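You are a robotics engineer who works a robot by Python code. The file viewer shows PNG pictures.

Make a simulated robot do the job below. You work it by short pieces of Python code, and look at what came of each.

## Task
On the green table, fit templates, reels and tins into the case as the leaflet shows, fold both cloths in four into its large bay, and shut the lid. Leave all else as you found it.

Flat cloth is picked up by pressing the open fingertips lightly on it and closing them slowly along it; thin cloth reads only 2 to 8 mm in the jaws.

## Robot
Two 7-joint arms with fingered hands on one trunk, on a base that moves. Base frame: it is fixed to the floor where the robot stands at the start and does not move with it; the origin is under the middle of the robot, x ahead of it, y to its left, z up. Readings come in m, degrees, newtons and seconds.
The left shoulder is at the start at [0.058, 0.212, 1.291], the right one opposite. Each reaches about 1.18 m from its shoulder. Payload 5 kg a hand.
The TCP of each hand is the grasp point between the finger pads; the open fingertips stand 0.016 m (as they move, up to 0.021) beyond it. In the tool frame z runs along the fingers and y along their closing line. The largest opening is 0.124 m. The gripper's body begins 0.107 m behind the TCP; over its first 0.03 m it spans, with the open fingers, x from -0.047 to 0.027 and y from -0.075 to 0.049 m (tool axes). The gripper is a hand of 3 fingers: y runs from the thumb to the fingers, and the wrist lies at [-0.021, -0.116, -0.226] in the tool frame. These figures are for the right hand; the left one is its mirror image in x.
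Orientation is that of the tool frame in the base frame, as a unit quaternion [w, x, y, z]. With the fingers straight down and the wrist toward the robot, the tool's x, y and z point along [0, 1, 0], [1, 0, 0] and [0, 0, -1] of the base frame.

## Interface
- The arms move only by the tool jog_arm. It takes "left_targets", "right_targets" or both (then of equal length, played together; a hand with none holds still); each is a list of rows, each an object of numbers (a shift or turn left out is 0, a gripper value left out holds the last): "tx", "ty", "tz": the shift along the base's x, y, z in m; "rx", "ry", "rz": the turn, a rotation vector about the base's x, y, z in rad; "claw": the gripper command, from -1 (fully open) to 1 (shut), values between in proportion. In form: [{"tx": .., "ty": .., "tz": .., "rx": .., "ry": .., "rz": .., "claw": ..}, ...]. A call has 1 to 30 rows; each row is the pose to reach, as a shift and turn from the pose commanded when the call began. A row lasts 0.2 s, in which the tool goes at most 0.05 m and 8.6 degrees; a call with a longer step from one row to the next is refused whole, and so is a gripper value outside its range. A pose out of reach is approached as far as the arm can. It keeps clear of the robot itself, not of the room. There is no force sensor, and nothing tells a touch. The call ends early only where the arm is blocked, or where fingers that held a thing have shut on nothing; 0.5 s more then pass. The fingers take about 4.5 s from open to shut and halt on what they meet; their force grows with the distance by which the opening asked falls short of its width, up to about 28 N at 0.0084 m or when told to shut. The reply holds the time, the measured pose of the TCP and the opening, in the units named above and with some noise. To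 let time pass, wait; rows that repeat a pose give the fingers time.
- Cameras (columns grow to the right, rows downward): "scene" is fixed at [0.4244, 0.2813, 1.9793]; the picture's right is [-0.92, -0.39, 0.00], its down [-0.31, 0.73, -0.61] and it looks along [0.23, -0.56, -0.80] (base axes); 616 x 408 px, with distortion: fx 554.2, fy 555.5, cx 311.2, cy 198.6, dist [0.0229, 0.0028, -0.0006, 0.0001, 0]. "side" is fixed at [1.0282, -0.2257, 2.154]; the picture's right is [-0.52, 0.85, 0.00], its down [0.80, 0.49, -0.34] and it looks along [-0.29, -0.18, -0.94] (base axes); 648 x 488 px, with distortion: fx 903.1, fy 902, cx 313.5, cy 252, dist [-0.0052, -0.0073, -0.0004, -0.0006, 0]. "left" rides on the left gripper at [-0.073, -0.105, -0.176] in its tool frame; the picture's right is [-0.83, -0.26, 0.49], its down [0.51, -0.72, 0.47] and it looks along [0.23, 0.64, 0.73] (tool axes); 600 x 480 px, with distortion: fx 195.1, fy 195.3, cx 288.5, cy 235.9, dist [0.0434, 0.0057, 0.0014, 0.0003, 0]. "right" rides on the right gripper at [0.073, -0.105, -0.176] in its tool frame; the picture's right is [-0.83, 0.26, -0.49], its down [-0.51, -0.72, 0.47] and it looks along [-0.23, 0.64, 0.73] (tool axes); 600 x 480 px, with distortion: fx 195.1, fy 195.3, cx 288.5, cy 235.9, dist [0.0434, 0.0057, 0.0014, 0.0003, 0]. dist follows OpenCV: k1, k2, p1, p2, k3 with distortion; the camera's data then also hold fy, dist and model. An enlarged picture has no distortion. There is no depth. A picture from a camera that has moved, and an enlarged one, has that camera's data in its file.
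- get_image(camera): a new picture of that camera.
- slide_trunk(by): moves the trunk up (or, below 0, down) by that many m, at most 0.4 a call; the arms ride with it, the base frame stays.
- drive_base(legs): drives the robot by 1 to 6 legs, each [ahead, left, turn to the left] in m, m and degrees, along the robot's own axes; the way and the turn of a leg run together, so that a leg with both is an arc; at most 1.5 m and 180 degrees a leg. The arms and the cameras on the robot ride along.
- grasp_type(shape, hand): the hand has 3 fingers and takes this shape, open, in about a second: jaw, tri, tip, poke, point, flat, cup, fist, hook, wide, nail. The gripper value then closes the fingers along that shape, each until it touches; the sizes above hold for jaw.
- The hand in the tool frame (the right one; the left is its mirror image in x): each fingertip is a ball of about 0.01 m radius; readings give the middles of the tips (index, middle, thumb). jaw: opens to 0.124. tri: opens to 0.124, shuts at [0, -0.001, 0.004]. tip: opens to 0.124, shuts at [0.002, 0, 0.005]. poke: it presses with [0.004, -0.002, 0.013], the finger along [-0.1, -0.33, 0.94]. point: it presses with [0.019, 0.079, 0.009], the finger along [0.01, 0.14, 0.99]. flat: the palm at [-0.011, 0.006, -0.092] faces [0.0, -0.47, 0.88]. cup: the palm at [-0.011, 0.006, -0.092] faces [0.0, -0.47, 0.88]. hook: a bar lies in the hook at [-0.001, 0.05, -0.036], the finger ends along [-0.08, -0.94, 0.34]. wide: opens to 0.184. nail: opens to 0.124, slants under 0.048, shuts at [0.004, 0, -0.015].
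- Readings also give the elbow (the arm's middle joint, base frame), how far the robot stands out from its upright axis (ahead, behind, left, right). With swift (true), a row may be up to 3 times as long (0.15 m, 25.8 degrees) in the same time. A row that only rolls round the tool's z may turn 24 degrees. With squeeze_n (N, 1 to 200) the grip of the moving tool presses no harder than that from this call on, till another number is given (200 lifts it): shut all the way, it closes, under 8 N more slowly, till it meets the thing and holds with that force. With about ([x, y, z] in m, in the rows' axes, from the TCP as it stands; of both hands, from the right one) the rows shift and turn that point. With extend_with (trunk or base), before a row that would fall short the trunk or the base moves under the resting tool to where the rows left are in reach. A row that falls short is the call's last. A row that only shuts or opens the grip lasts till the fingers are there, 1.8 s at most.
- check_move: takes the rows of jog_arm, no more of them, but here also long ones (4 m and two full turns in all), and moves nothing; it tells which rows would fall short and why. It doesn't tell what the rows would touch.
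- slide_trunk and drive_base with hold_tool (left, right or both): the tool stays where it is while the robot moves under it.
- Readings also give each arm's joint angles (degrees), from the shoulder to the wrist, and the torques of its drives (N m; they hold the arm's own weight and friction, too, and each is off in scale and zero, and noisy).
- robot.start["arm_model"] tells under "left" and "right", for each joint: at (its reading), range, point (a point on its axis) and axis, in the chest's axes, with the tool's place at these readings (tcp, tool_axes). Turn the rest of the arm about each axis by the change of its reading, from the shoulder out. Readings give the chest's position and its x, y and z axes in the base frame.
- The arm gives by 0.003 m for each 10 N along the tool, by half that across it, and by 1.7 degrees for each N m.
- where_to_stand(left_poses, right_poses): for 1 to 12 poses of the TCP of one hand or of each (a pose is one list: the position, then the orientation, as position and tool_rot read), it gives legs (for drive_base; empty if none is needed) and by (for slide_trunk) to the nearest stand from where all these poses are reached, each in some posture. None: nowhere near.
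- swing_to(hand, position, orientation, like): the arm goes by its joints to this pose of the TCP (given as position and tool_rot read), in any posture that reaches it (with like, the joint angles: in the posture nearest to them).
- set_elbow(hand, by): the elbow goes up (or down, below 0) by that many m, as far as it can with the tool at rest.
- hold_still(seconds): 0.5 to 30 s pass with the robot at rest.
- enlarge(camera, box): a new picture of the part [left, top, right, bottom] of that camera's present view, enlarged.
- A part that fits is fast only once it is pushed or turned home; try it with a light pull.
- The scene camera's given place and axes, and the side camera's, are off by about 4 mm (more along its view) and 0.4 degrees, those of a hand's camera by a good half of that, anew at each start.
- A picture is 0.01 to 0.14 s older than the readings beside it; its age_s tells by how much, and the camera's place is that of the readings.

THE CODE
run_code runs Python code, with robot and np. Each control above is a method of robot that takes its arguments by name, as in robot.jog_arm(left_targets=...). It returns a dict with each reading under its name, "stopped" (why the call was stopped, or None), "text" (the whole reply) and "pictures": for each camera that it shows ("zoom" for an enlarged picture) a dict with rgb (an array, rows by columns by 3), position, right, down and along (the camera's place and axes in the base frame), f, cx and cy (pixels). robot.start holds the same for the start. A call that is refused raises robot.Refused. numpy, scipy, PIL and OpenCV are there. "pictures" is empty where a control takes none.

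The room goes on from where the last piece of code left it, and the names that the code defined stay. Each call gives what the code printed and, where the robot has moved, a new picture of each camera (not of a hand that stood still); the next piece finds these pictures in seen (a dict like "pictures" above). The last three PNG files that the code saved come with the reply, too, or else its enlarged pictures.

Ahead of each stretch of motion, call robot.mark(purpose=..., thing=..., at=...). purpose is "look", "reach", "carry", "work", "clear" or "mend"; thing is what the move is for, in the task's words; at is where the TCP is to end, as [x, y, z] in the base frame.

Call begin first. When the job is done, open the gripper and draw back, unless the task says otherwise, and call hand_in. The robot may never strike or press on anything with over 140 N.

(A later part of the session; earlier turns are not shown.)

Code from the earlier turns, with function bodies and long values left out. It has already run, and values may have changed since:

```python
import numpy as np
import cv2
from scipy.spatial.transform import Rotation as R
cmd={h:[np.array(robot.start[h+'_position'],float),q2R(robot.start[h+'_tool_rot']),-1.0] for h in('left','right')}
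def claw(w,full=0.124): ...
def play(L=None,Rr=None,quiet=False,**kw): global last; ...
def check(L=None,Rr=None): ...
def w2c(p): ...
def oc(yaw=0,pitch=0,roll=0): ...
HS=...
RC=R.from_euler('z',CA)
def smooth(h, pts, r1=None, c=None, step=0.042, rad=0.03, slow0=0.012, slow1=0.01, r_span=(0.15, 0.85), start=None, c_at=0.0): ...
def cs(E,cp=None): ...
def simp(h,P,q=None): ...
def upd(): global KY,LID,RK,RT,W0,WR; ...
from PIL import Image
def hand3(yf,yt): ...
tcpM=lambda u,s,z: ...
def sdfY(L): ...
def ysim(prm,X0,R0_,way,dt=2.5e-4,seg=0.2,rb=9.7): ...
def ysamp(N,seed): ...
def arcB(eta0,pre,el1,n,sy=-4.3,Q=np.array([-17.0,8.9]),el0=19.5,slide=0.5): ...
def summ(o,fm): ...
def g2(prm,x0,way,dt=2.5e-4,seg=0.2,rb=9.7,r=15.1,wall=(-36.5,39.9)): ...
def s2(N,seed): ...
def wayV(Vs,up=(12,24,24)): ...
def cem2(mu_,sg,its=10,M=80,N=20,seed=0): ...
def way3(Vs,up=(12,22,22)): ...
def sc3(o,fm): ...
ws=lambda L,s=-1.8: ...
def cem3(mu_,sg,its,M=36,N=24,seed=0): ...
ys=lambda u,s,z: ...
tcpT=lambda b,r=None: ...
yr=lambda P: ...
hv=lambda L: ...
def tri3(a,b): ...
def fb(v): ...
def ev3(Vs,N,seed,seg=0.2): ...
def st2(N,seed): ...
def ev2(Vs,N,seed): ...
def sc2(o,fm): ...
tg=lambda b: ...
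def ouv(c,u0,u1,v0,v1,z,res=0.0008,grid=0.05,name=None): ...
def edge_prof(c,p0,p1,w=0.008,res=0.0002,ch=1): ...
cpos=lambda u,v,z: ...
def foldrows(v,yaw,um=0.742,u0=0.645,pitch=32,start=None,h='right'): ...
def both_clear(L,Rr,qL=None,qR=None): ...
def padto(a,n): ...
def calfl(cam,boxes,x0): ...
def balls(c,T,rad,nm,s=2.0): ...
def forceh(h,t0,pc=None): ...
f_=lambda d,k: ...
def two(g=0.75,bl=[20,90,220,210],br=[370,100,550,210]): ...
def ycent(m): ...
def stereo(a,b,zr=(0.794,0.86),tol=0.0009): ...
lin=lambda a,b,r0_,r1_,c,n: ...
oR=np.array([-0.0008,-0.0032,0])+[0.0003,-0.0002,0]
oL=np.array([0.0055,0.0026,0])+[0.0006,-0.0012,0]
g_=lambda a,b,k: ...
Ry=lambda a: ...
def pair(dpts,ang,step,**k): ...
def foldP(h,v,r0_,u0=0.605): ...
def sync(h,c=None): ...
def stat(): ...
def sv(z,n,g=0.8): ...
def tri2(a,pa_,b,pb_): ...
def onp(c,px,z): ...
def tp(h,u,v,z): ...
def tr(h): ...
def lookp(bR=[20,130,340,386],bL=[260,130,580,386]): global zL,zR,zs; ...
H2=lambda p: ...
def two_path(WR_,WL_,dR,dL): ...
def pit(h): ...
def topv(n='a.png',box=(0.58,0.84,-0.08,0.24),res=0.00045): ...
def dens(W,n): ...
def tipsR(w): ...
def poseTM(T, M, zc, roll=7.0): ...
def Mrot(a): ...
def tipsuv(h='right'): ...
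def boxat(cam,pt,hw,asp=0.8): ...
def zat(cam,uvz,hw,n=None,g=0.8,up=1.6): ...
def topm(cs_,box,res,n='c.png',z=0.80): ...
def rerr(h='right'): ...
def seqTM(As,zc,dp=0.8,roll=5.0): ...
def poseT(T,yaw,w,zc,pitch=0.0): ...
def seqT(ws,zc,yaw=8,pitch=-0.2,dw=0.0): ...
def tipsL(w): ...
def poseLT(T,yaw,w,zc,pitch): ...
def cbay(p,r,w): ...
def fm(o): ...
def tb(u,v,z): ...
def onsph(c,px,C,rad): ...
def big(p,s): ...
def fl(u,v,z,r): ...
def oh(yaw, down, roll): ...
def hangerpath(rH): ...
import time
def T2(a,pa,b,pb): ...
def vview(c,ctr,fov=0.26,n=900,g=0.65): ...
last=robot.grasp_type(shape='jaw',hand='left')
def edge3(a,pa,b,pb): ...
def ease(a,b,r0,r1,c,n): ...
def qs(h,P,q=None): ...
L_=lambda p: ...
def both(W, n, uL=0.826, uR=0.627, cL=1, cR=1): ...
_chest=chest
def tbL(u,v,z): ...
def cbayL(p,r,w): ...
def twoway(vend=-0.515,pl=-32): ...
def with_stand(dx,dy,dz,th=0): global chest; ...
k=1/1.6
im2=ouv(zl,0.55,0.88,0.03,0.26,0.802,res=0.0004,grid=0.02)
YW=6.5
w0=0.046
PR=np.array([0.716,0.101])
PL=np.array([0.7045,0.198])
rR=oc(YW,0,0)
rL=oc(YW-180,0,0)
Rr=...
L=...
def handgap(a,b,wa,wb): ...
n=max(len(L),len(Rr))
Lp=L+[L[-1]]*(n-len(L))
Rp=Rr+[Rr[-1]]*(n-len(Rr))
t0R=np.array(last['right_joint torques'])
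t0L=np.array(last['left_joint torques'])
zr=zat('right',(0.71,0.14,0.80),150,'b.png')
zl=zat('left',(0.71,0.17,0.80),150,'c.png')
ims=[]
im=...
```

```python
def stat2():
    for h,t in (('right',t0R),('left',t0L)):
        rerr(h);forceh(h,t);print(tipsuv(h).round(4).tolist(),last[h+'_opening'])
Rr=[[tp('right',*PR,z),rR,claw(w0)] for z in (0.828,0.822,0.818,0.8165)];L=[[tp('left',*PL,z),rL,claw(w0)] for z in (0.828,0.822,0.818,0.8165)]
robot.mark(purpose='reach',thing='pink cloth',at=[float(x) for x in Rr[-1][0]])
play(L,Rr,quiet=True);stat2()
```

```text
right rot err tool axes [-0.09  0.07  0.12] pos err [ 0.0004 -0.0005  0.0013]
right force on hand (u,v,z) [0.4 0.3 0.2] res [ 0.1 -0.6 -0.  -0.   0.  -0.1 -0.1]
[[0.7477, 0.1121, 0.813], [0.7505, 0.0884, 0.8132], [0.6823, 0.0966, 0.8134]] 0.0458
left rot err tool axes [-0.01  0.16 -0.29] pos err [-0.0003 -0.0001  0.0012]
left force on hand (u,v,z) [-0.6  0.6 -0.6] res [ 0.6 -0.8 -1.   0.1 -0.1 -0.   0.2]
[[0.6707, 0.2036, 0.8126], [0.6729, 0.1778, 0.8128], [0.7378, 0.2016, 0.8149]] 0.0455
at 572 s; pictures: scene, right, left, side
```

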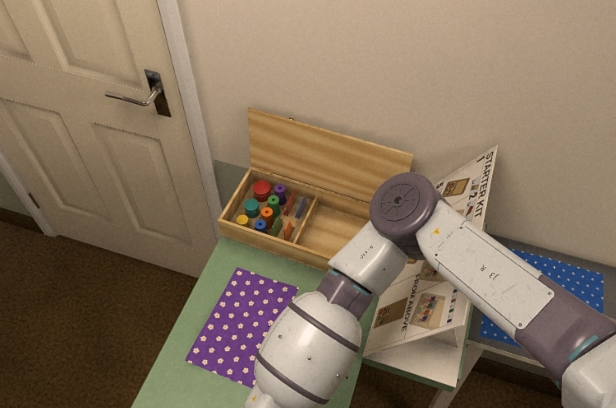

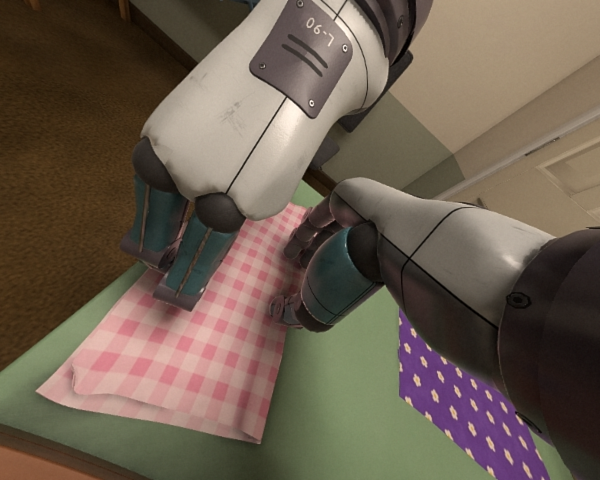

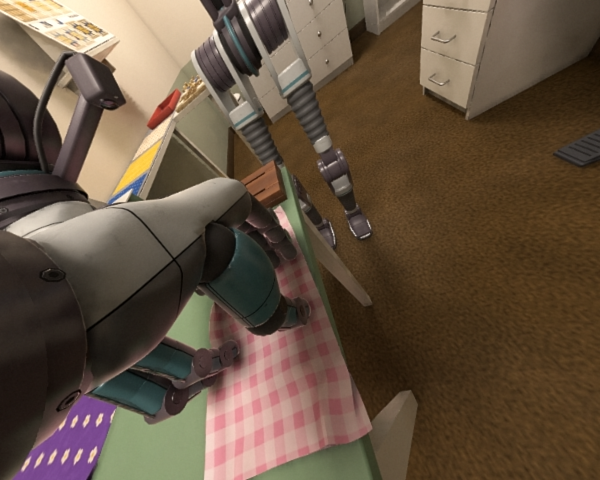

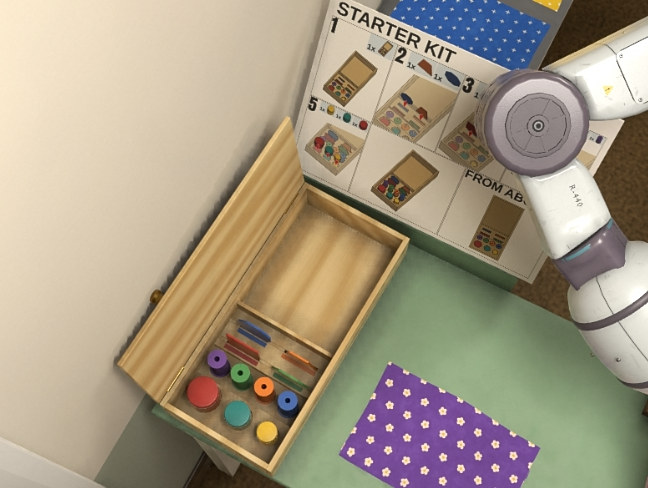

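```python
rR=oc(YW,0.4,0);rL=oc(YW-180,-1.0,0)
zR,zL=0.8138,0.8138
play([[tp('left',*PL,zL),rL,claw(w0)]],[[tp('right',*PR,zR),rR,claw(w0)]],quiet=True);stat2()
```

```text
right rot err tool axes [-0.33  0.09  0.2 ] pos err [ 0.0005 -0.0003  0.0038]
right force on hand (u,v,z) [1.3 0.  6.5] res [-0.4 -0.3  0.6 -0.  -0.  -0.1 -0.1]
[[0.7479, 0.1122, 0.8127], [0.7506, 0.0886, 0.8129], [0.6823, 0.0969, 0.8133]] 0.0458
left rot err tool axes [ 0.    0.24 -0.29] pos err [-0.0012 -0.0005  0.0018]
left force on hand (u,v,z) [1.3 1.3 2. ] res [ 0.3 -0.5 -0.3  1.1 -0.3 -0.   0.2]
[[0.6697, 0.2033, 0.811], [0.6719, 0.1775, 0.8113], [0.7384, 0.2022, 0.8122]] 0.0462
at 572 s; pictures: scene, side
```

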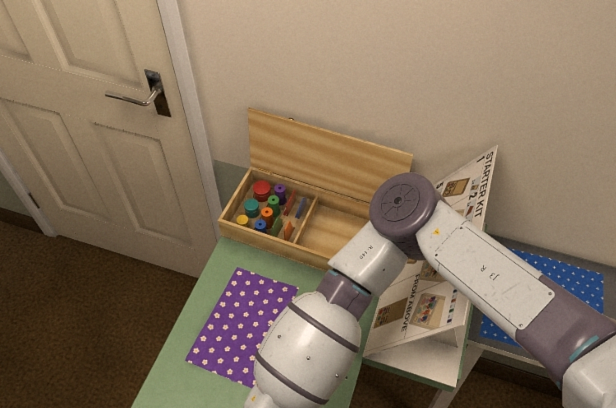

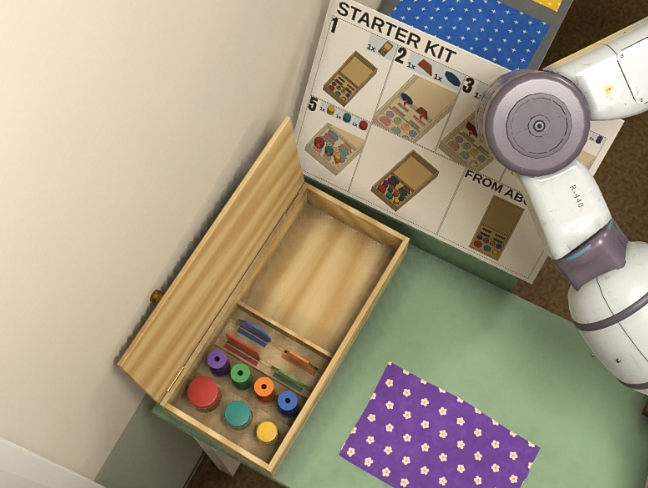

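```python
rR=oc(YW,0.2,0);zR,zL=0.8142,0.8125
ws=[w0,0.041,0.036,0.031,0.026,0.021,0.016]
Rr=[[tp('right',*PR,zR-0.0002*i),rR,claw(w)] for i,w in enumerate(ws)];L=[[tp('left',*PL,zL-0.0002*i),rL,claw(w)] for i,w in enumerate(ws)]
robot.mark(purpose='reach',thing='pink cloth',at=[float(x) for x in Rr[-1][0]])
play(L,Rr,quiet=True,squeeze_n=15);stat2()
zr=zat('right',(0.71,0.15,0.81),110,'a.png');zl=zat('left',(0.71,0.20,0.81),80,'b.png',g=0.65)
```

```text
right rot err tool axes [-0.13  0.09  0.2 ] pos err [ 0.0001 -0.0001  0.002 ]
right force on hand (u,v,z) [1.3 0.9 0.6] res [ 0.3 -0.2 -0.4  0.  -0.   0.  -0.1]
[[0.727, 0.1093, 0.8125], [0.7319, 0.0871, 0.8118], [0.7082, 0.1013, 0.8148]] 0.0168
left rot err tool axes [ 0.    0.24 -0.2 ] pos err [-0.0007 -0.0008  0.0027]
left force on hand (u,v,z) [-0.9 -0.7  2.9] res [ 0.6  0.2 -1.   0.2  0.   0.1  0.2]
[[0.6911, 0.2028, 0.8113], [0.6915, 0.1798, 0.811], [0.7116, 0.1993, 0.8136]] 0.0164
at 575 s; pictures: scene, right, left, side, a.png, b.png
```

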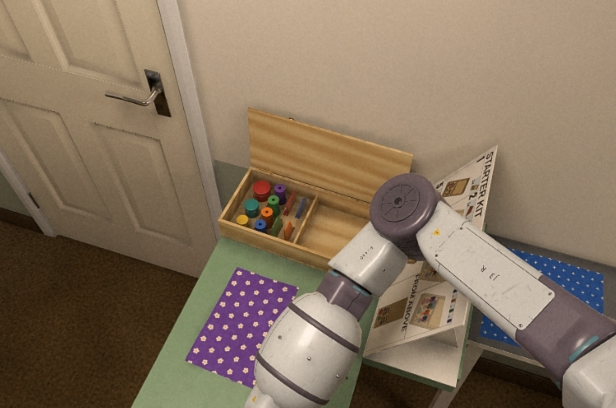

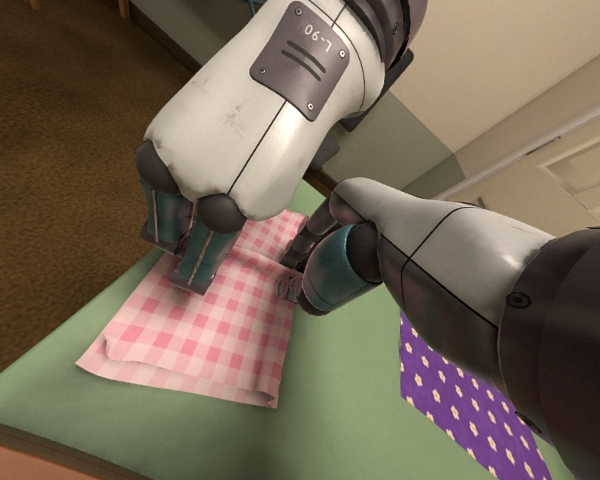

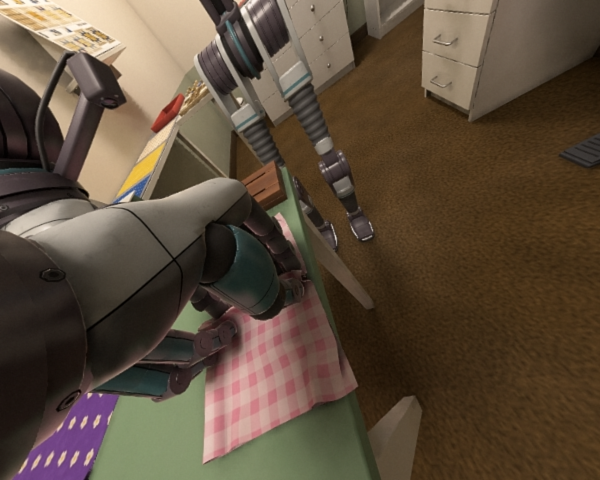

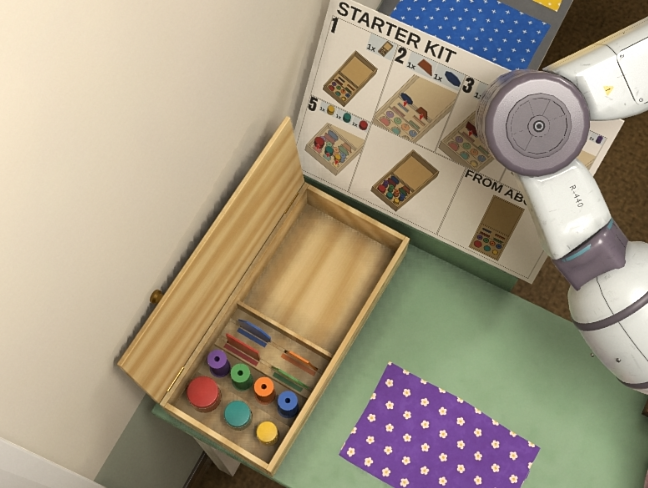

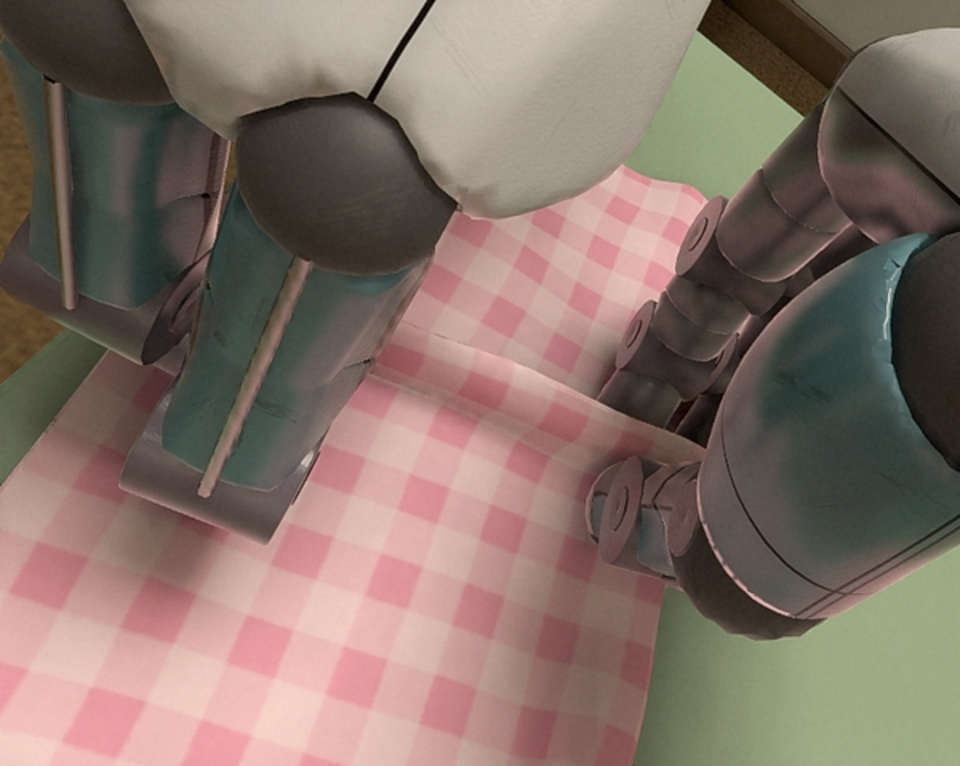

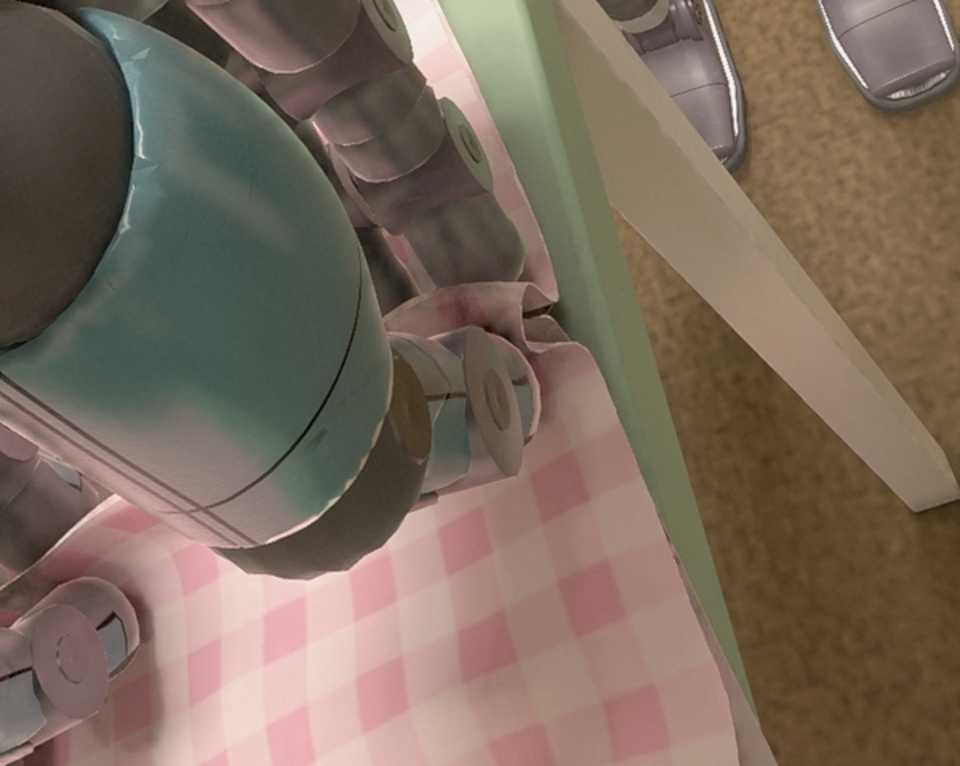

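```python
zl=zat('left',(0.70,0.218,0.808),22,'a.png',g=0.6)
zr=zat('right',(0.61,0.15,0.80),150,None);zl2=zat('left',(0.80,0.16,0.80),150,None)
ims=[ouv(zr,0.55,0.88,0.03,0.26,0.802,res=0.0004,grid=0.02),ouv(zl2,0.55,0.88,0.03,0.26,0.802,res=0.0004,grid=0.02)]
Image.fromarray(np.hstack(ims)).save('b.png')
```

```text
at 575 s; pictures: a.png, b.png
```

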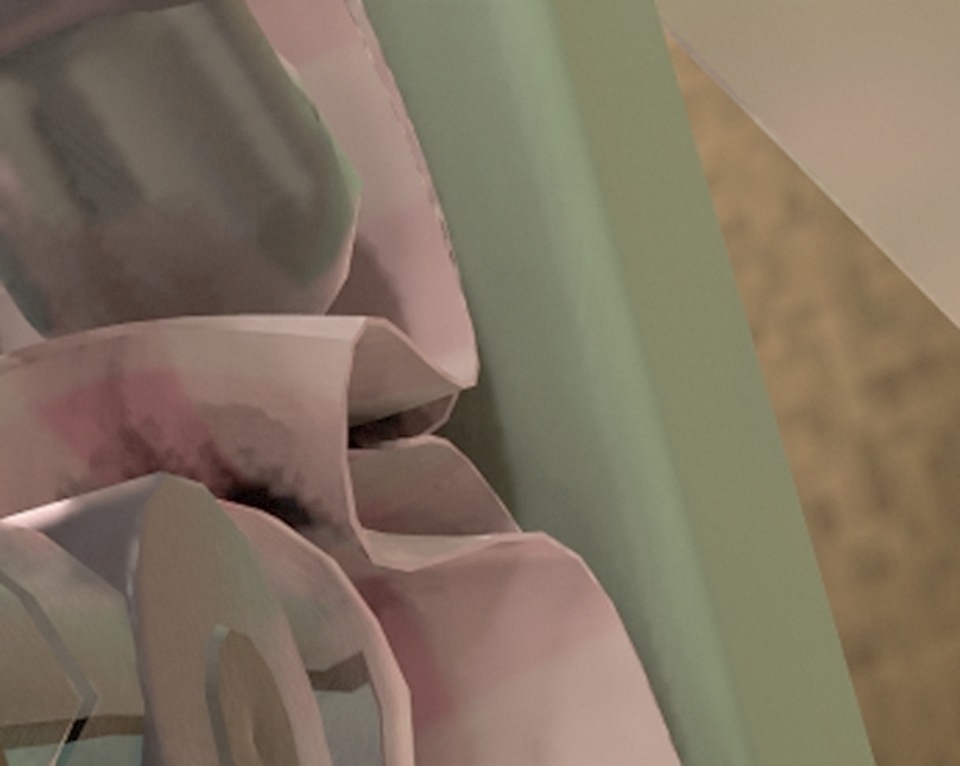

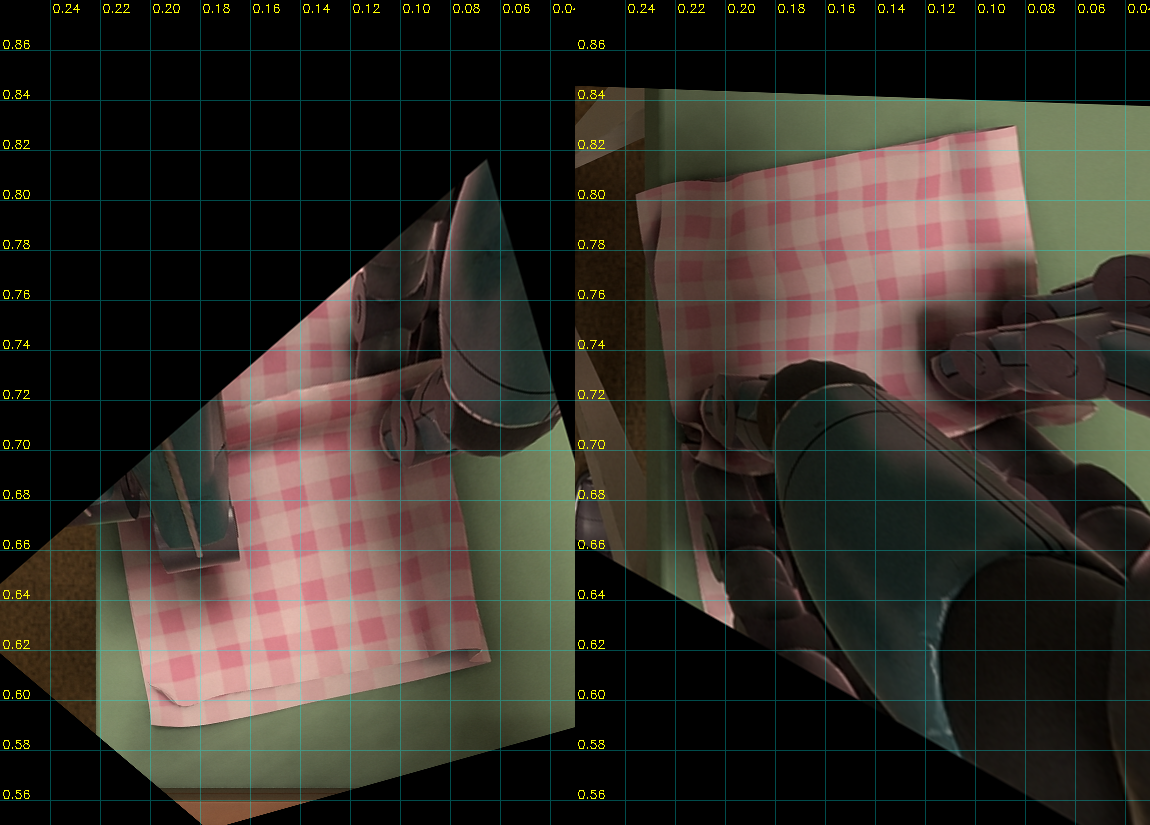

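```python
robot.mark(purpose='work',thing='pink cloth',at=[float(x) for x in tp('right',*PR,0.86)])
play([[cmd['left'][0],rL,1]],[[cmd['right'][0],rR,1]],quiet=True,squeeze_n=15)
print(last['right_opening'],last['left_opening'],last['right_fingertips'],last['left_fingertips'])
zs=(0.817,0.823,0.832,0.843,0.855)
play([[tp('left',*PL,z),rL,1] for z in zs],[[tp('right',*PR,z),rR,1] for z in zs],squeeze_n=15)
zl=zat('left',(0.70,0.21,0.83),50,'a.png',g=0.6);zr=zat('right',(0.68,0.15,0.82),150,'b.png')
```

```text
0.0066 0.0105 [[0.0089, 0.0099, 0.0034], [-0.0147, 0.0088, 0.0032], [0.0007, -0.009, 0.0027]] [[-0.0088, 0.0113, 0.0031], [0.0165, 0.0117, 0.0027], [0.0007, -0.0083, 0.0]]
left pos [0.6843 0.2401 0.856 ] err [-0.0003 -0.0003  0.001 ] rot err [-0.3 -0.1  0.2] open 0.0024 elbow [0.532, 0.5729, 1.1901] q [77.5, 21.0, -89.5, 74.0, 105.6, -94.0, -117.6]
right pos [0.7085 0.1489 0.8555] err [-0.0002 -0.0003  0.0005] rot err [ 0.1 -0.1 -0.2] open 0.0038 elbow [0.472, -0.281, 1.253] q [84.3, 41.6, -107.9, 111.9, 27.3, -59.4, 84.6]
t 578.7 stopped None
at 579 s; pictures: scene, right, left, side, a.png, b.png
```

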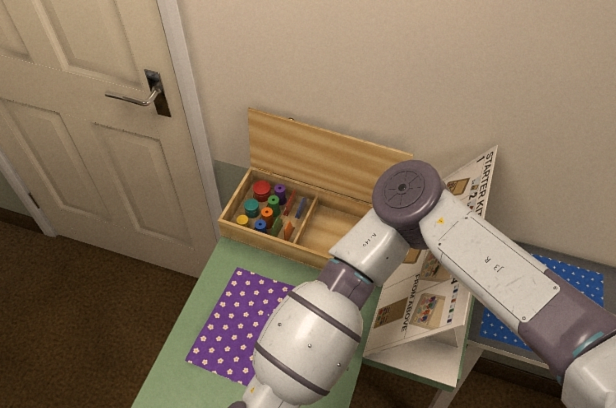

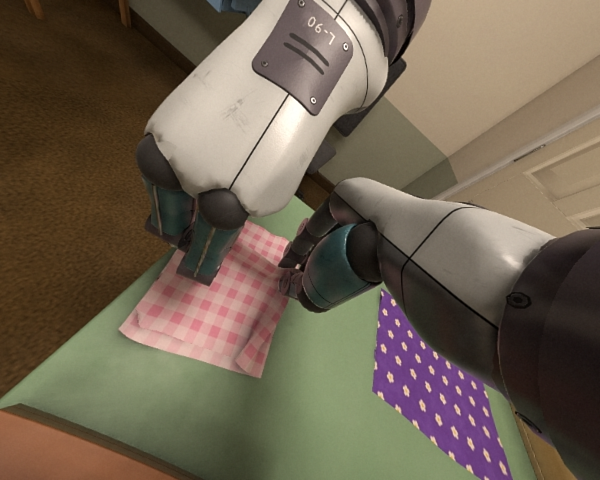

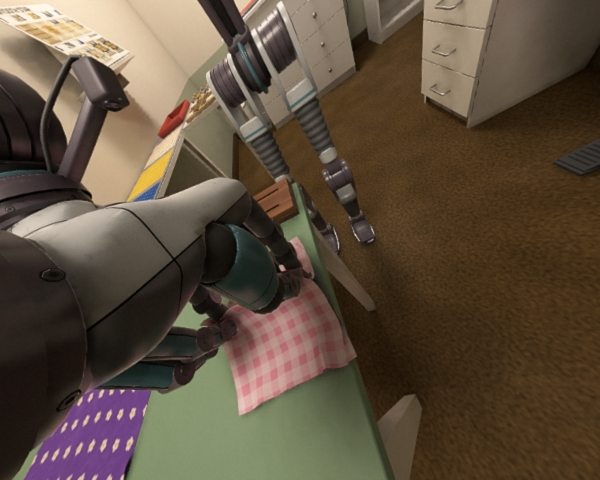

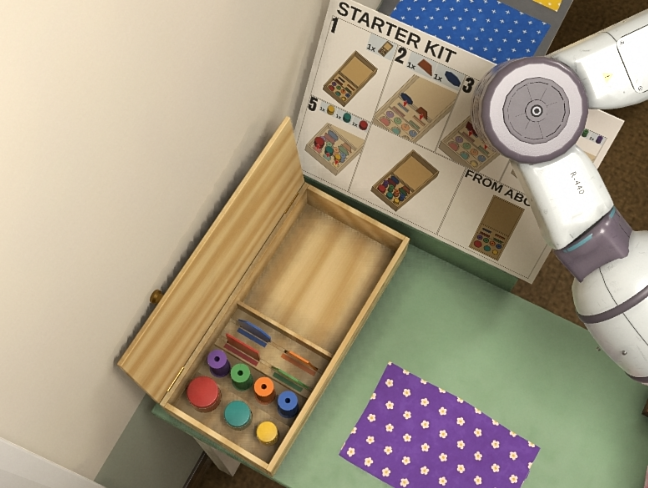

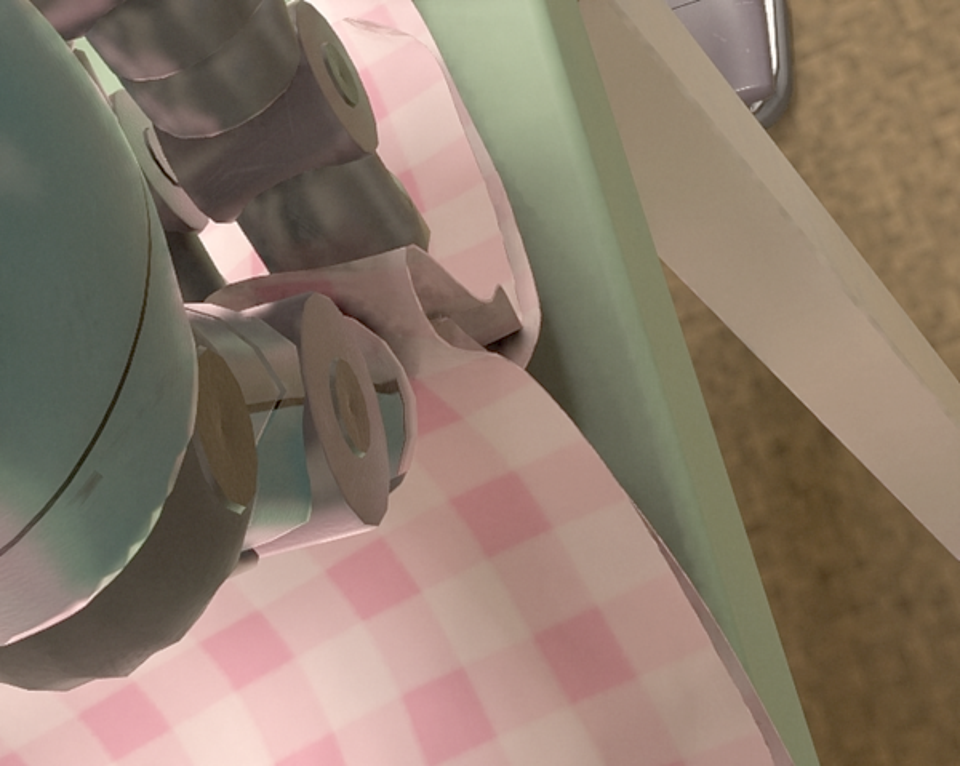

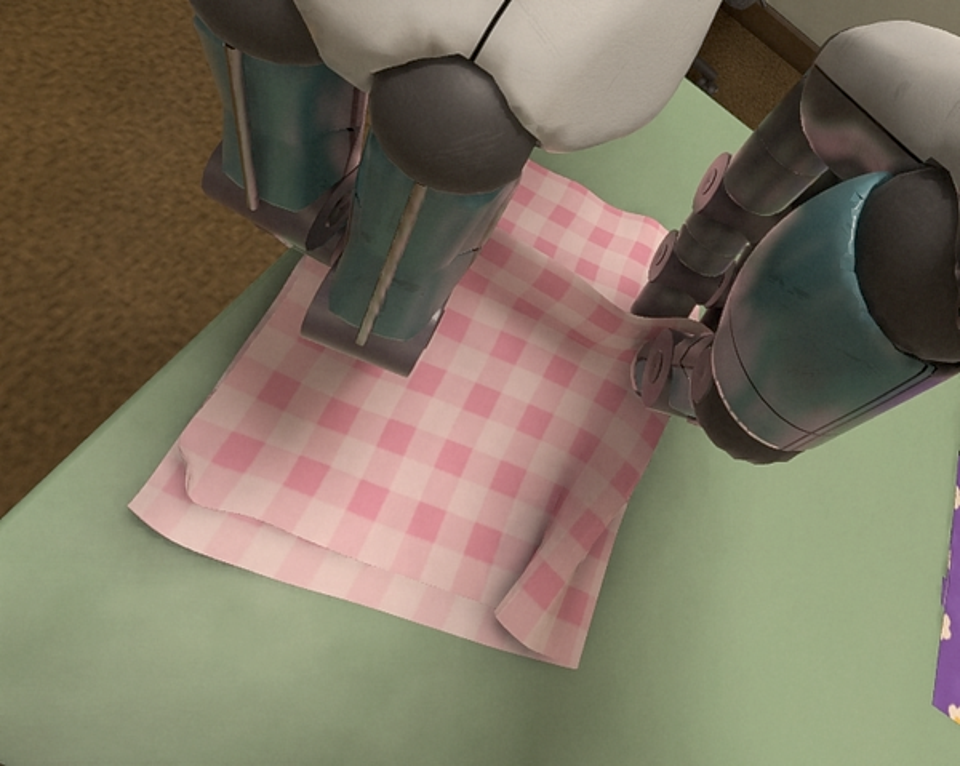

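```python
zs=(0.868,0.885,0.903,0.921,0.938,0.95,0.956)
L=[[tp('left',*PL,z),rL,1] for z in zs];Rr=[[tp('right',*PR,z),rR,1] for z in zs]
a=simp('left',L);b=simp('right',Rr)
robot.mark(purpose='work',thing='pink cloth',at=[float(x) for x in Rr[-1][0]])
play(L,Rr,squeeze_n=15);time.sleep(0.6)
zl=zat('left',(0.705,0.18,0.89),70);v9=vview(zl,(0.705,0.18,0.89),0.22,g=0.6);Image.fromarray(v9['rgb']).save('a.png')
zr=zat('right',(0.71,0.15,0.89),90);v8=vview(zr,(0.71,0.15,0.89),0.24,g=0.6);Image.fromarray(v8['rgb']).save('b.png')
```

```text
sim left clear [0.775 0.411 0.744 0.183] at [5 0 0 0] of 7 margin 16 j6 err 0.0000 q [  83.   23.  -87.   81.  110.  -99. -112.]
sim right clear [0.224 0.075 0.269 0.192] at [6 0 0 0] of 7 margin 26 j4 err 0.0001 q [  92.   44. -105.  118.   37.  -64.   81.]
left pos [0.684  0.2404 0.9564] err [-0.0006 -0.      0.0004] rot err [-0.2 -0.   0.2] open 0.0024 elbow [0.541, 0.5931, 1.2348] q [82.9, 23.6, -86.7, 80.8, 110.3, -98.3, -111.5]
right pos [0.7079 0.1488 0.9565] err [-0.0008 -0.0004  0.0005] rot err [ 0.1 -0.1 -0.1] open 0.0038 elbow [0.47, -0.2982, 1.3049] q [91.8, 44.3, -104.8, 118.5, 36.7, -64.4, 80.8]
t 580.8 stopped None
at 583 s; pictures: scene, right, left, side, a.png, b.png
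```

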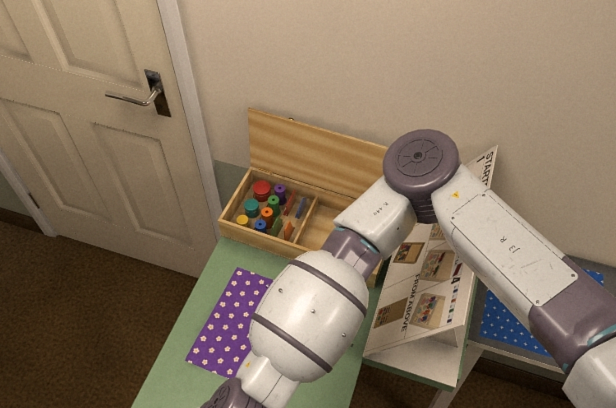

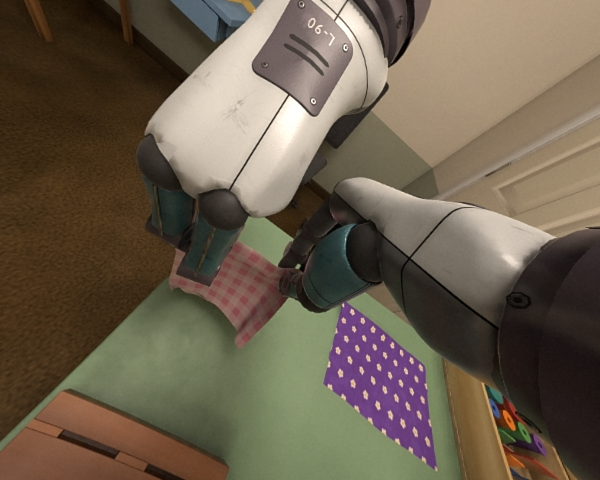

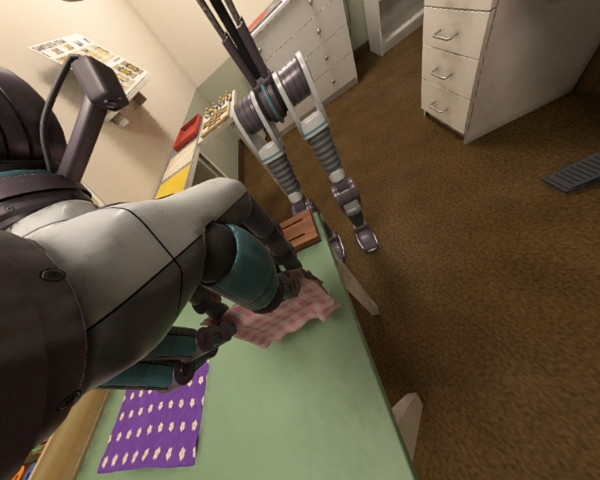

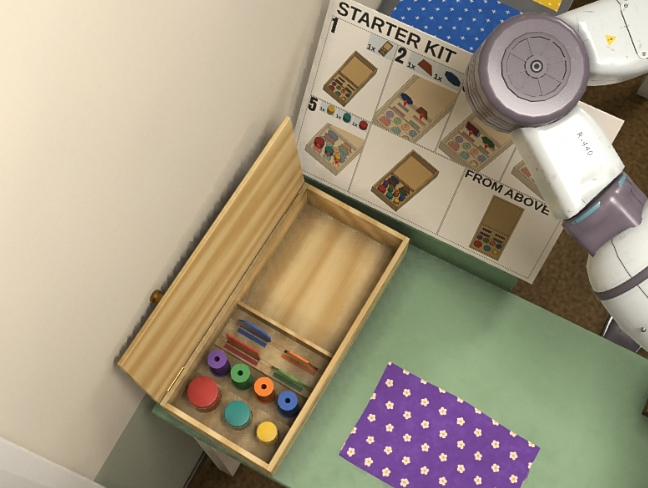

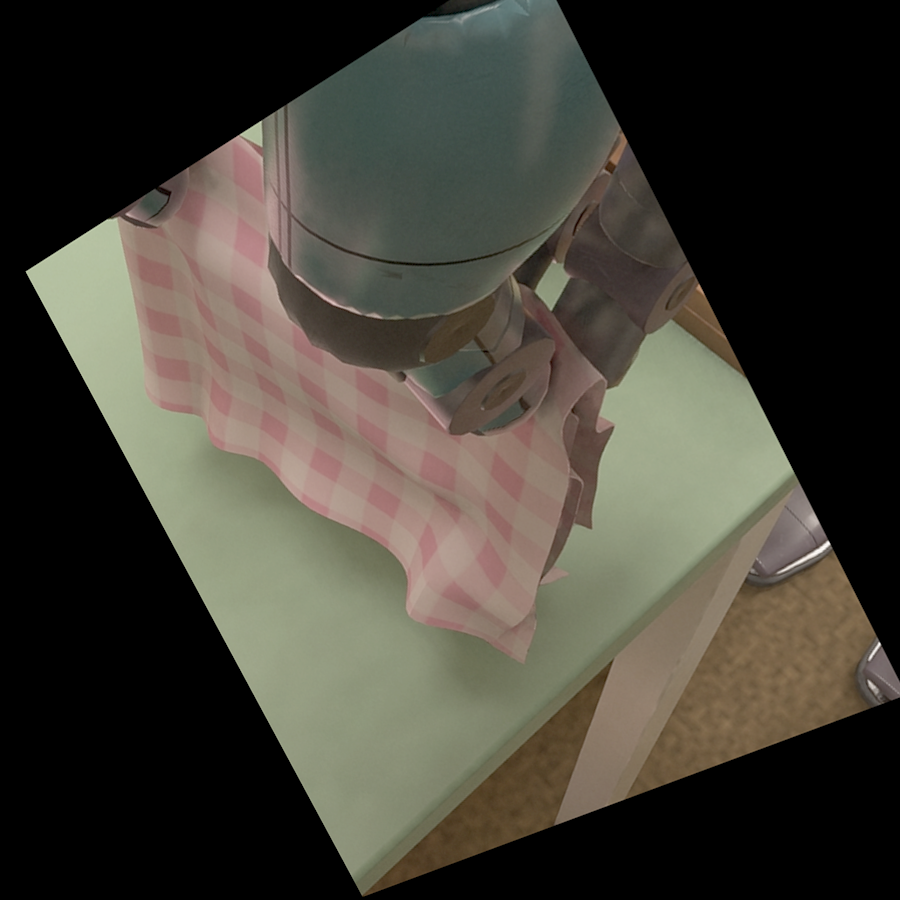

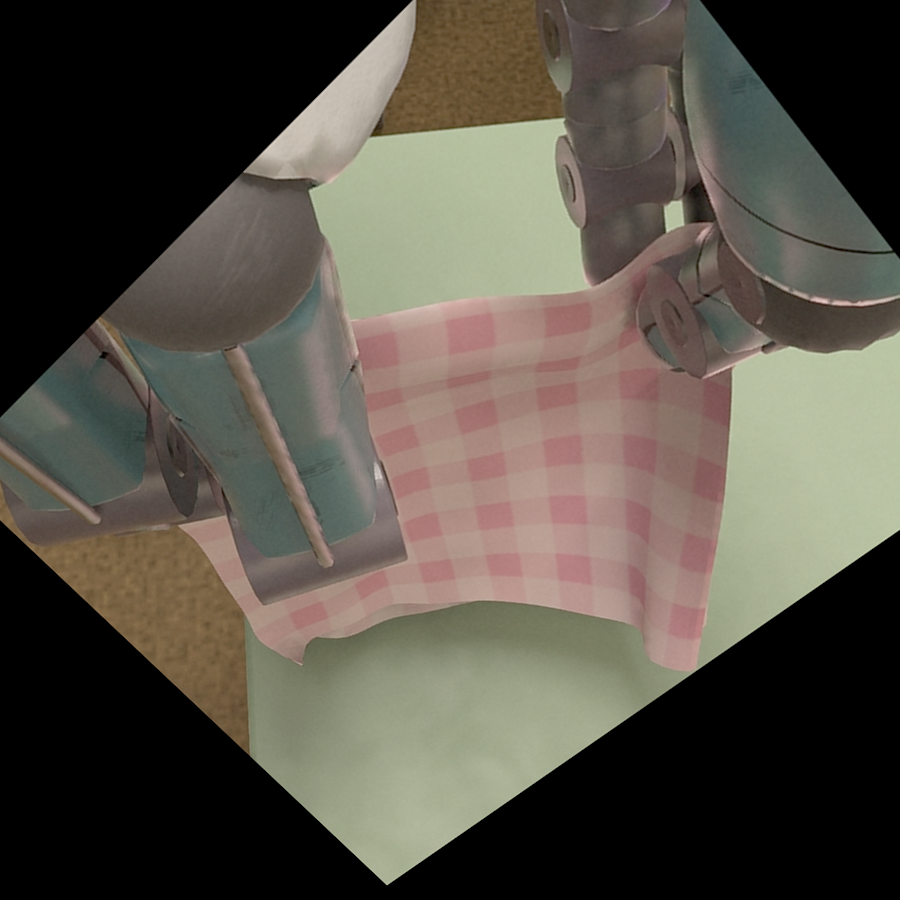

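```python
def pairp(mid,yaw,z,pr_,pl_,sep=0.098,cR=1,cL=1):
    # mid (u,v); yaw of the right hand in table axes; left hand lies on the right's tool +x side
    x=np.array([-np.sin(np.radians(yaw)),np.cos(np.radians(yaw))]);a=np.array(mid)+x*sep/2;b=np.array(mid)-x*sep/2
    return [tp('left',*a,z),oc(yaw-180,pl_,0),cL],[tp('right',*b,z),oc(yaw,pr_,0),cR]
def pairpath(W,n,**kw):
    o=[pairp((u,v),y,z,a,b,**kw) for u,v,y,z,a,b in dens(W,n)];return [x[0] for x in o],[x[1] for x in o]
def cm(u,v): return tuple(cs([u,v,0.85])[0][:2])
YC=90+KY
def rode(dx,dy,th):
    b=np.array([*last['robot x, y, heading'][:2],0]);Q=R.from_euler('z',th,degrees=True);m=(cmd['left'][0]+oL+cmd['right'][0]+oR)/2
    return w2c(b+Q.apply(m-b)+[dx,dy,0])
def bayway(uc): return [(*cm(uc,-0.31),YC,0.935,12,-12),(*cm(uc,-0.37),YC,0.918,18,-18),(*cm(uc,-0.425),YC,0.905,20,-20),(*cm(uc,-0.47),YC,0.878,20,-20),(*cm(uc,-0.498),YC,0.85,20,-20),(*cm(uc,-0.513),YC,0.834,20,-20)]
L2,R2=pairpath(bayway(0.61),12)
for a,b in zip(L2,R2): print('L',fm(cbayL(a[0],a[1],0.004)),'| R',fm(cbay(b[0],b[1],0.004)),'gap %.0f'%(1000*handgap(a,b,0.004,0.004)))
for dx,dy,th in ((0.04,-0.05,-16),(0.05,-0.04,-16),(0.06,-0.04,-14),(0.03,-0.04,-14),(0.06,-0.02,-18)):
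    m=rode(dx,dy,th);W=[(m[0],m[1],YW+th,0.956,0,-1),(m[0]-0.05,m[1]-0.04,30,0.956,2,-3),(0.635,-0.2,70,0.95,6,-7),bayway(0.61)[0]]
    L1,R1=pairpath(W,18);with_stand(dx,dy,0,th)
    a=qs('left',L1+L2)[1];b=qs('right',R1+R2)[1];print(dx,dy,th,m.round(3),'\n ',a,'\n ',b,end='\n  ');both_clear(L1+L2,R1+R2);chest=_chest
```

```text
L back 217 front 68 near 85 lid 215 floor 103 leaf 95 | R back 223 front 67 near 165 div 98 tpl 92 lid 223 floor 104 gap 25
L back 197 front 52 near 72 lid 196 floor 97 leaf 91 | R back 202 front 52 near 157 div 86 tpl 78 lid 205 floor 98 gap 25
L back 173 front 40 near 63 lid 172 floor 90 leaf 87 | R back 177 front 39 near 149 div 68 tpl 61 lid 184 floor 91 gap 25
L back 147 front 25 near 59 lid 147 floor 84 leaf 84 | R back 150 front 26 near 143 div 57 tpl 46 lid 157 floor 85 gap 25
L back 120 front 22 near 55 lid 120 floor 77 leaf 79 | R back 122 front 23 near 140 div 51 tpl 39 lid 130 floor 78 gap 25
L back 92 front 30 near 49 lid 93 floor 64 leaf 73 | R back 95 front 22 near 137 div 40 tpl 30 lid 103 floor 65 gap 25
L back 66 front 36 near 44 lid 70 floor 49 leaf 64 | R back 71 front 22 near 135 div 29 tpl 21 lid 80 floor 50 gap 25
L back 46 front 37 near 38 lid 52 floor 34 leaf 56 | R back 54 front 26 near 134 div 18 tpl 18 lid 63 floor 35 gap 25
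L back 33 front 35 near 36 lid 40 floor 22 leaf 50 | R back 42 front 35 near 132 div 13 tpl 16 lid 51 floor 23 gap 25
L back 24 front 33 near 36 lid 31 floor 14 leaf 45 | R back 34 front 42 near 132 div 12 tpl 15 lid 43 floor 15 gap 25
L back 18 front 32 near 36 lid 25 floor 9 leaf 42 | R back 29 front 45 near 132 div 12 tpl 15 lid 38 floor 10 gap 25
L back 15 front 32 near 36 lid 22 floor 6 leaf 41 | R back 26 front 47 near 132 div 11 tpl 15 lid 35 floor 7 gap 25
0.04 -0.05 -16 [ 0.705 -0.068  0.956] 
  sim left clear [0.104 0.035 0.054 0.099] at [29 29 29 29] of 30 margin 10 j2 err 0.0001 q [ 68. -13. -90.  52.  71. -20. -12.] 
  sim right clear [0.034 0.051 0.014 0.188] at [29 29 29 29] of 30 margin 25 j4 err 0.0001 q [  90.   47. -111.   60.  118.  -64. -104.]
  arms apart 0.023 at row 0 spheres [18. 18.]
0.05 -0.04 -16 [ 0.715 -0.058  0.956] 
  sim left clear [0.104 0.035 0.054 0.099] at [29 29 29 29] of 30 margin 8 j2 err 0.0001 q [ 68. -15. -91.  51.  70. -20. -11.] 
  sim right clear [0.034 0.053 0.014 0.189] at [29 29 29 29] of 30 margin 25 j4 err 0.0001 q [  90.   48. -112.   60.  118.  -64. -104.]
  arms apart 0.023 at row 0 spheres [18. 18.]
0.06 -0.04 -14 [ 0.733 -0.039  0.956] 
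  sim left clear [0.104 0.035 0.054 0.099] at [29 29 29 29] of 30 margin 6 j2 err 0.0001 q [ 67. -17. -91.  51.  69. -20. -11.] 
  sim right clear [0.034 0.06  0.014 0.19 ] at [29 29 29 29] of 30 margin 25 j4 err 0.0001 q [  91.   52. -113.   64.  118.  -63. -103.]
  arms apart 0.023 at row 0 spheres [18. 18.]
0.03 -0.04 -14 [ 0.703 -0.037  0.956] 
  sim left clear [0.104 0.035 0.054 0.1  ] at [29 29 29 29] of 30 margin 5 j2 err 0.0001 q [ 67. -18. -89.  45.  79. -21. -24.] 
  sim right clear [0.034 0.051 0.014 0.188] at [29 29 29 29] of 30 margin 25 j4 err 0.0001 q [  89.   48. -111.   58.  119.  -65. -105.]
  arms apart 0.023 at row 0 spheres [18. 18.]
0.06 -0.02 -18 [ 0.718 -0.059  0.956] 
  sim left clear [0.104 0.035 0.054 0.1  ] at [29 29 29 29] of 30 margin 7 j2 err 0.0001 q [ 68. -16. -91.  49.  69. -19.  -9.] 
  sim right clear [0.034 0.051 0.014 0.188] at [29 29 29 29] of 30 margin 25 j4 err 0.0001 q [  89.   46. -111.   57.  118.  -66. -107.]
  arms apart 0.023 at row 0 spheres [18. 18.]
at 583 s; pictures: none, as the robot has not moved
```

```python
m=rode(0.045,-0.055,-16)
robot.mark(purpose='carry',thing='pink cloth',at=[float(x) for x in cpos(*m)])
last=robot.drive_base(legs=[[0.052,-0.048,-16]]);print(last['text'])
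sync('left',1);sync('right',1)
print(tr('left'),tr('right'))
```

```text
t: 584.9
left_position: [0.7108, 0.0214, 0.9558]
left_tool_rot: [-0.005, -0.671, 0.741, 0.008]
left_opening: 0.0024
left_shape: jaw
left_fingertips: [[-0.008, 0.0096, 0.0053], [0.0165, 0.0079, 0.0042], [0.0001, -0.0087, 0.0022]]
left_joint angles: [82.9, 23.4, -86.8, 80.6, 110.3, -98.5, -111.4]
left_joint torques: [32.22, -1.55, 14.85, 0.5, 1.33, -0.93, 0.86]
left_elbow: [0.67, 0.3999, 1.2361]
right_position: [0.7092, -0.073, 0.9559]
right_tool_rot: [-0.002, 0.743, 0.669, -0.001]
right_opening: 0.0038
right_shape: jaw
right_fingertips: [[0.0089, 0.01, 0.0044], [-0.0153, 0.0079, 0.0025], [-0.0003, -0.0082, 0.0009]]
right_joint angles: [91.8, 44.3, -104.8, 118.5, 36.8, -64.3, 80.7]
right_joint torques: [35.85, 0.14, 16.81, 3.28, -0.86, -0.05, -0.11]
right_elbow: [0.3569, -0.4359, 1.3049]
trunk travel left (down, up): [-0.55, 0.013]
robot x, y, heading: [0.1332, 0.1652, -16.1]
stands out: [0.78, 0.26, 0.45, 0.61]
chest position: [0.133, 0.1676, 1.3707]
chest axes: [[0.947, -0.2697, -0.1746], [0.2741, 0.9617, 0.0013], [0.1675, -0.0491, 0.9846]]
[ 0.7169 -0.0223  0.9558] [ 0.7025 -0.1207  0.9559]
at 585 s; pictures: scene, right, left, side
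```

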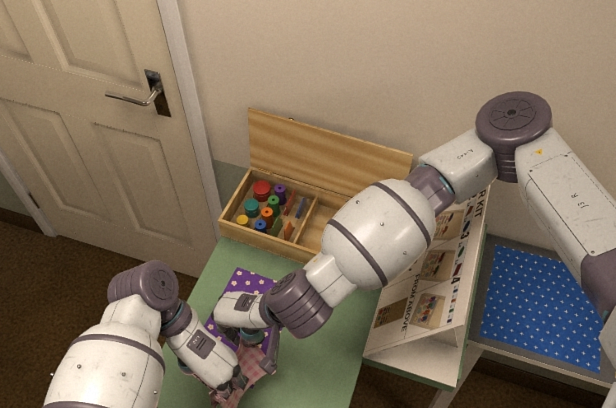

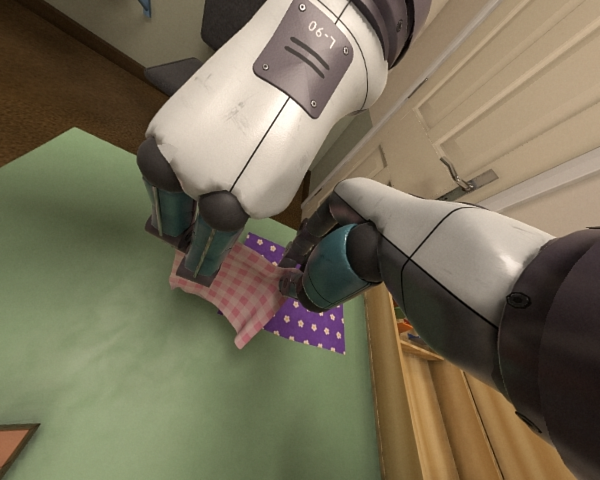

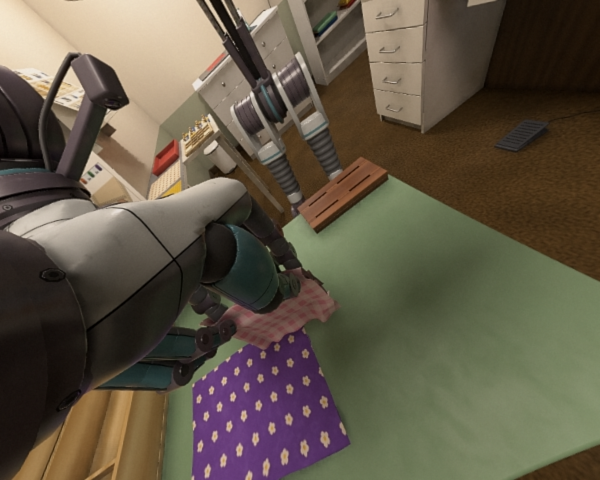

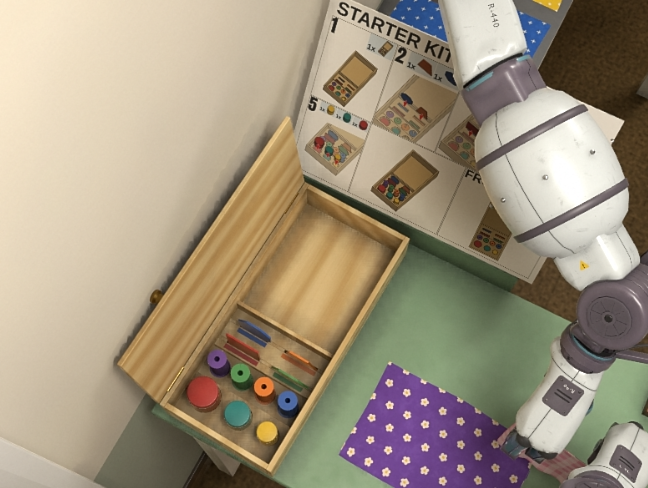

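```python
m=(tr('left')+tr('right'))/2
y0=np.degrees(np.arctan2(*RC.inv().apply(cmd['right'][1].apply([0,1,0]))[1::-1]));print(m,y0)
UC=0.604
W=[(m[0],m[1],y0,0.956,0,-1),(0.665,-0.115,28,0.956,4,-3),(0.625,-0.215,68,0.948,12,-9),(*cm(UC,-0.34),YC,0.928,23,-17)]
L1,R1=pairpath(W,20)
def bayway(uc): return [(*cm(uc,-0.34),YC,0.928,23,-17),(*cm(uc,-0.385),YC,0.917,27,-19),(*cm(uc,-0.43),YC,0.905,28,-20),(*cm(uc,-0.472),YC,0.88,28,-20),(*cm(uc,-0.499),YC,0.853,28,-20),(*cm(uc,-0.513),YC,0.837,28,-20)]
L2,R2=pairpath(bayway(UC),12)
a=simp('left',L1+L2);b=simp('right',R1+R2);o=both_clear(L1+L2,R1+R2)
print(max(np.degrees((x[1]*y[1].inv()).magnitude()) for x,y in zip(R1[1:],R1[:-1])),np.linalg.norm(R1[0][0]-cmd['right'][0]),np.linalg.norm(L1[0][0]-cmd['left'][0]))
r_=check(L1+L2,R1+R2)
```

```text
[ 0.7097 -0.0715  0.9558] -9.599870405968302
sim left clear [0.104 0.032 0.055 0.101] at [31 31 31 31] of 32 margin 11 j2 err 0.0001 q [ 67. -12. -89.  55.  65. -21.  -7.]
sim right clear [0.064 0.065 0.048 0.195] at [31 31 31 31] of 32 margin 25 j4 err 0.0001 q [  93.   49. -116.   69.  108.  -59.  -93.]
arms apart 0.023 at row 0 spheres [18. 18.]
8.451878155536084 0.002557563290791837 0.00610834450342538
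every row is in reach
left fingertips at the last pose, as now bent (base frame): [[0.574, -0.494, 0.837], [0.598, -0.491, 0.837], [0.583, -0.476, 0.833]]
right fingertips at the last pose, as now bent (base frame): [[0.678, -0.469, 0.83], [0.701, -0.47, 0.832], [0.686, -0.484, 0.84]]
at 586 s; pictures: scene, side
```

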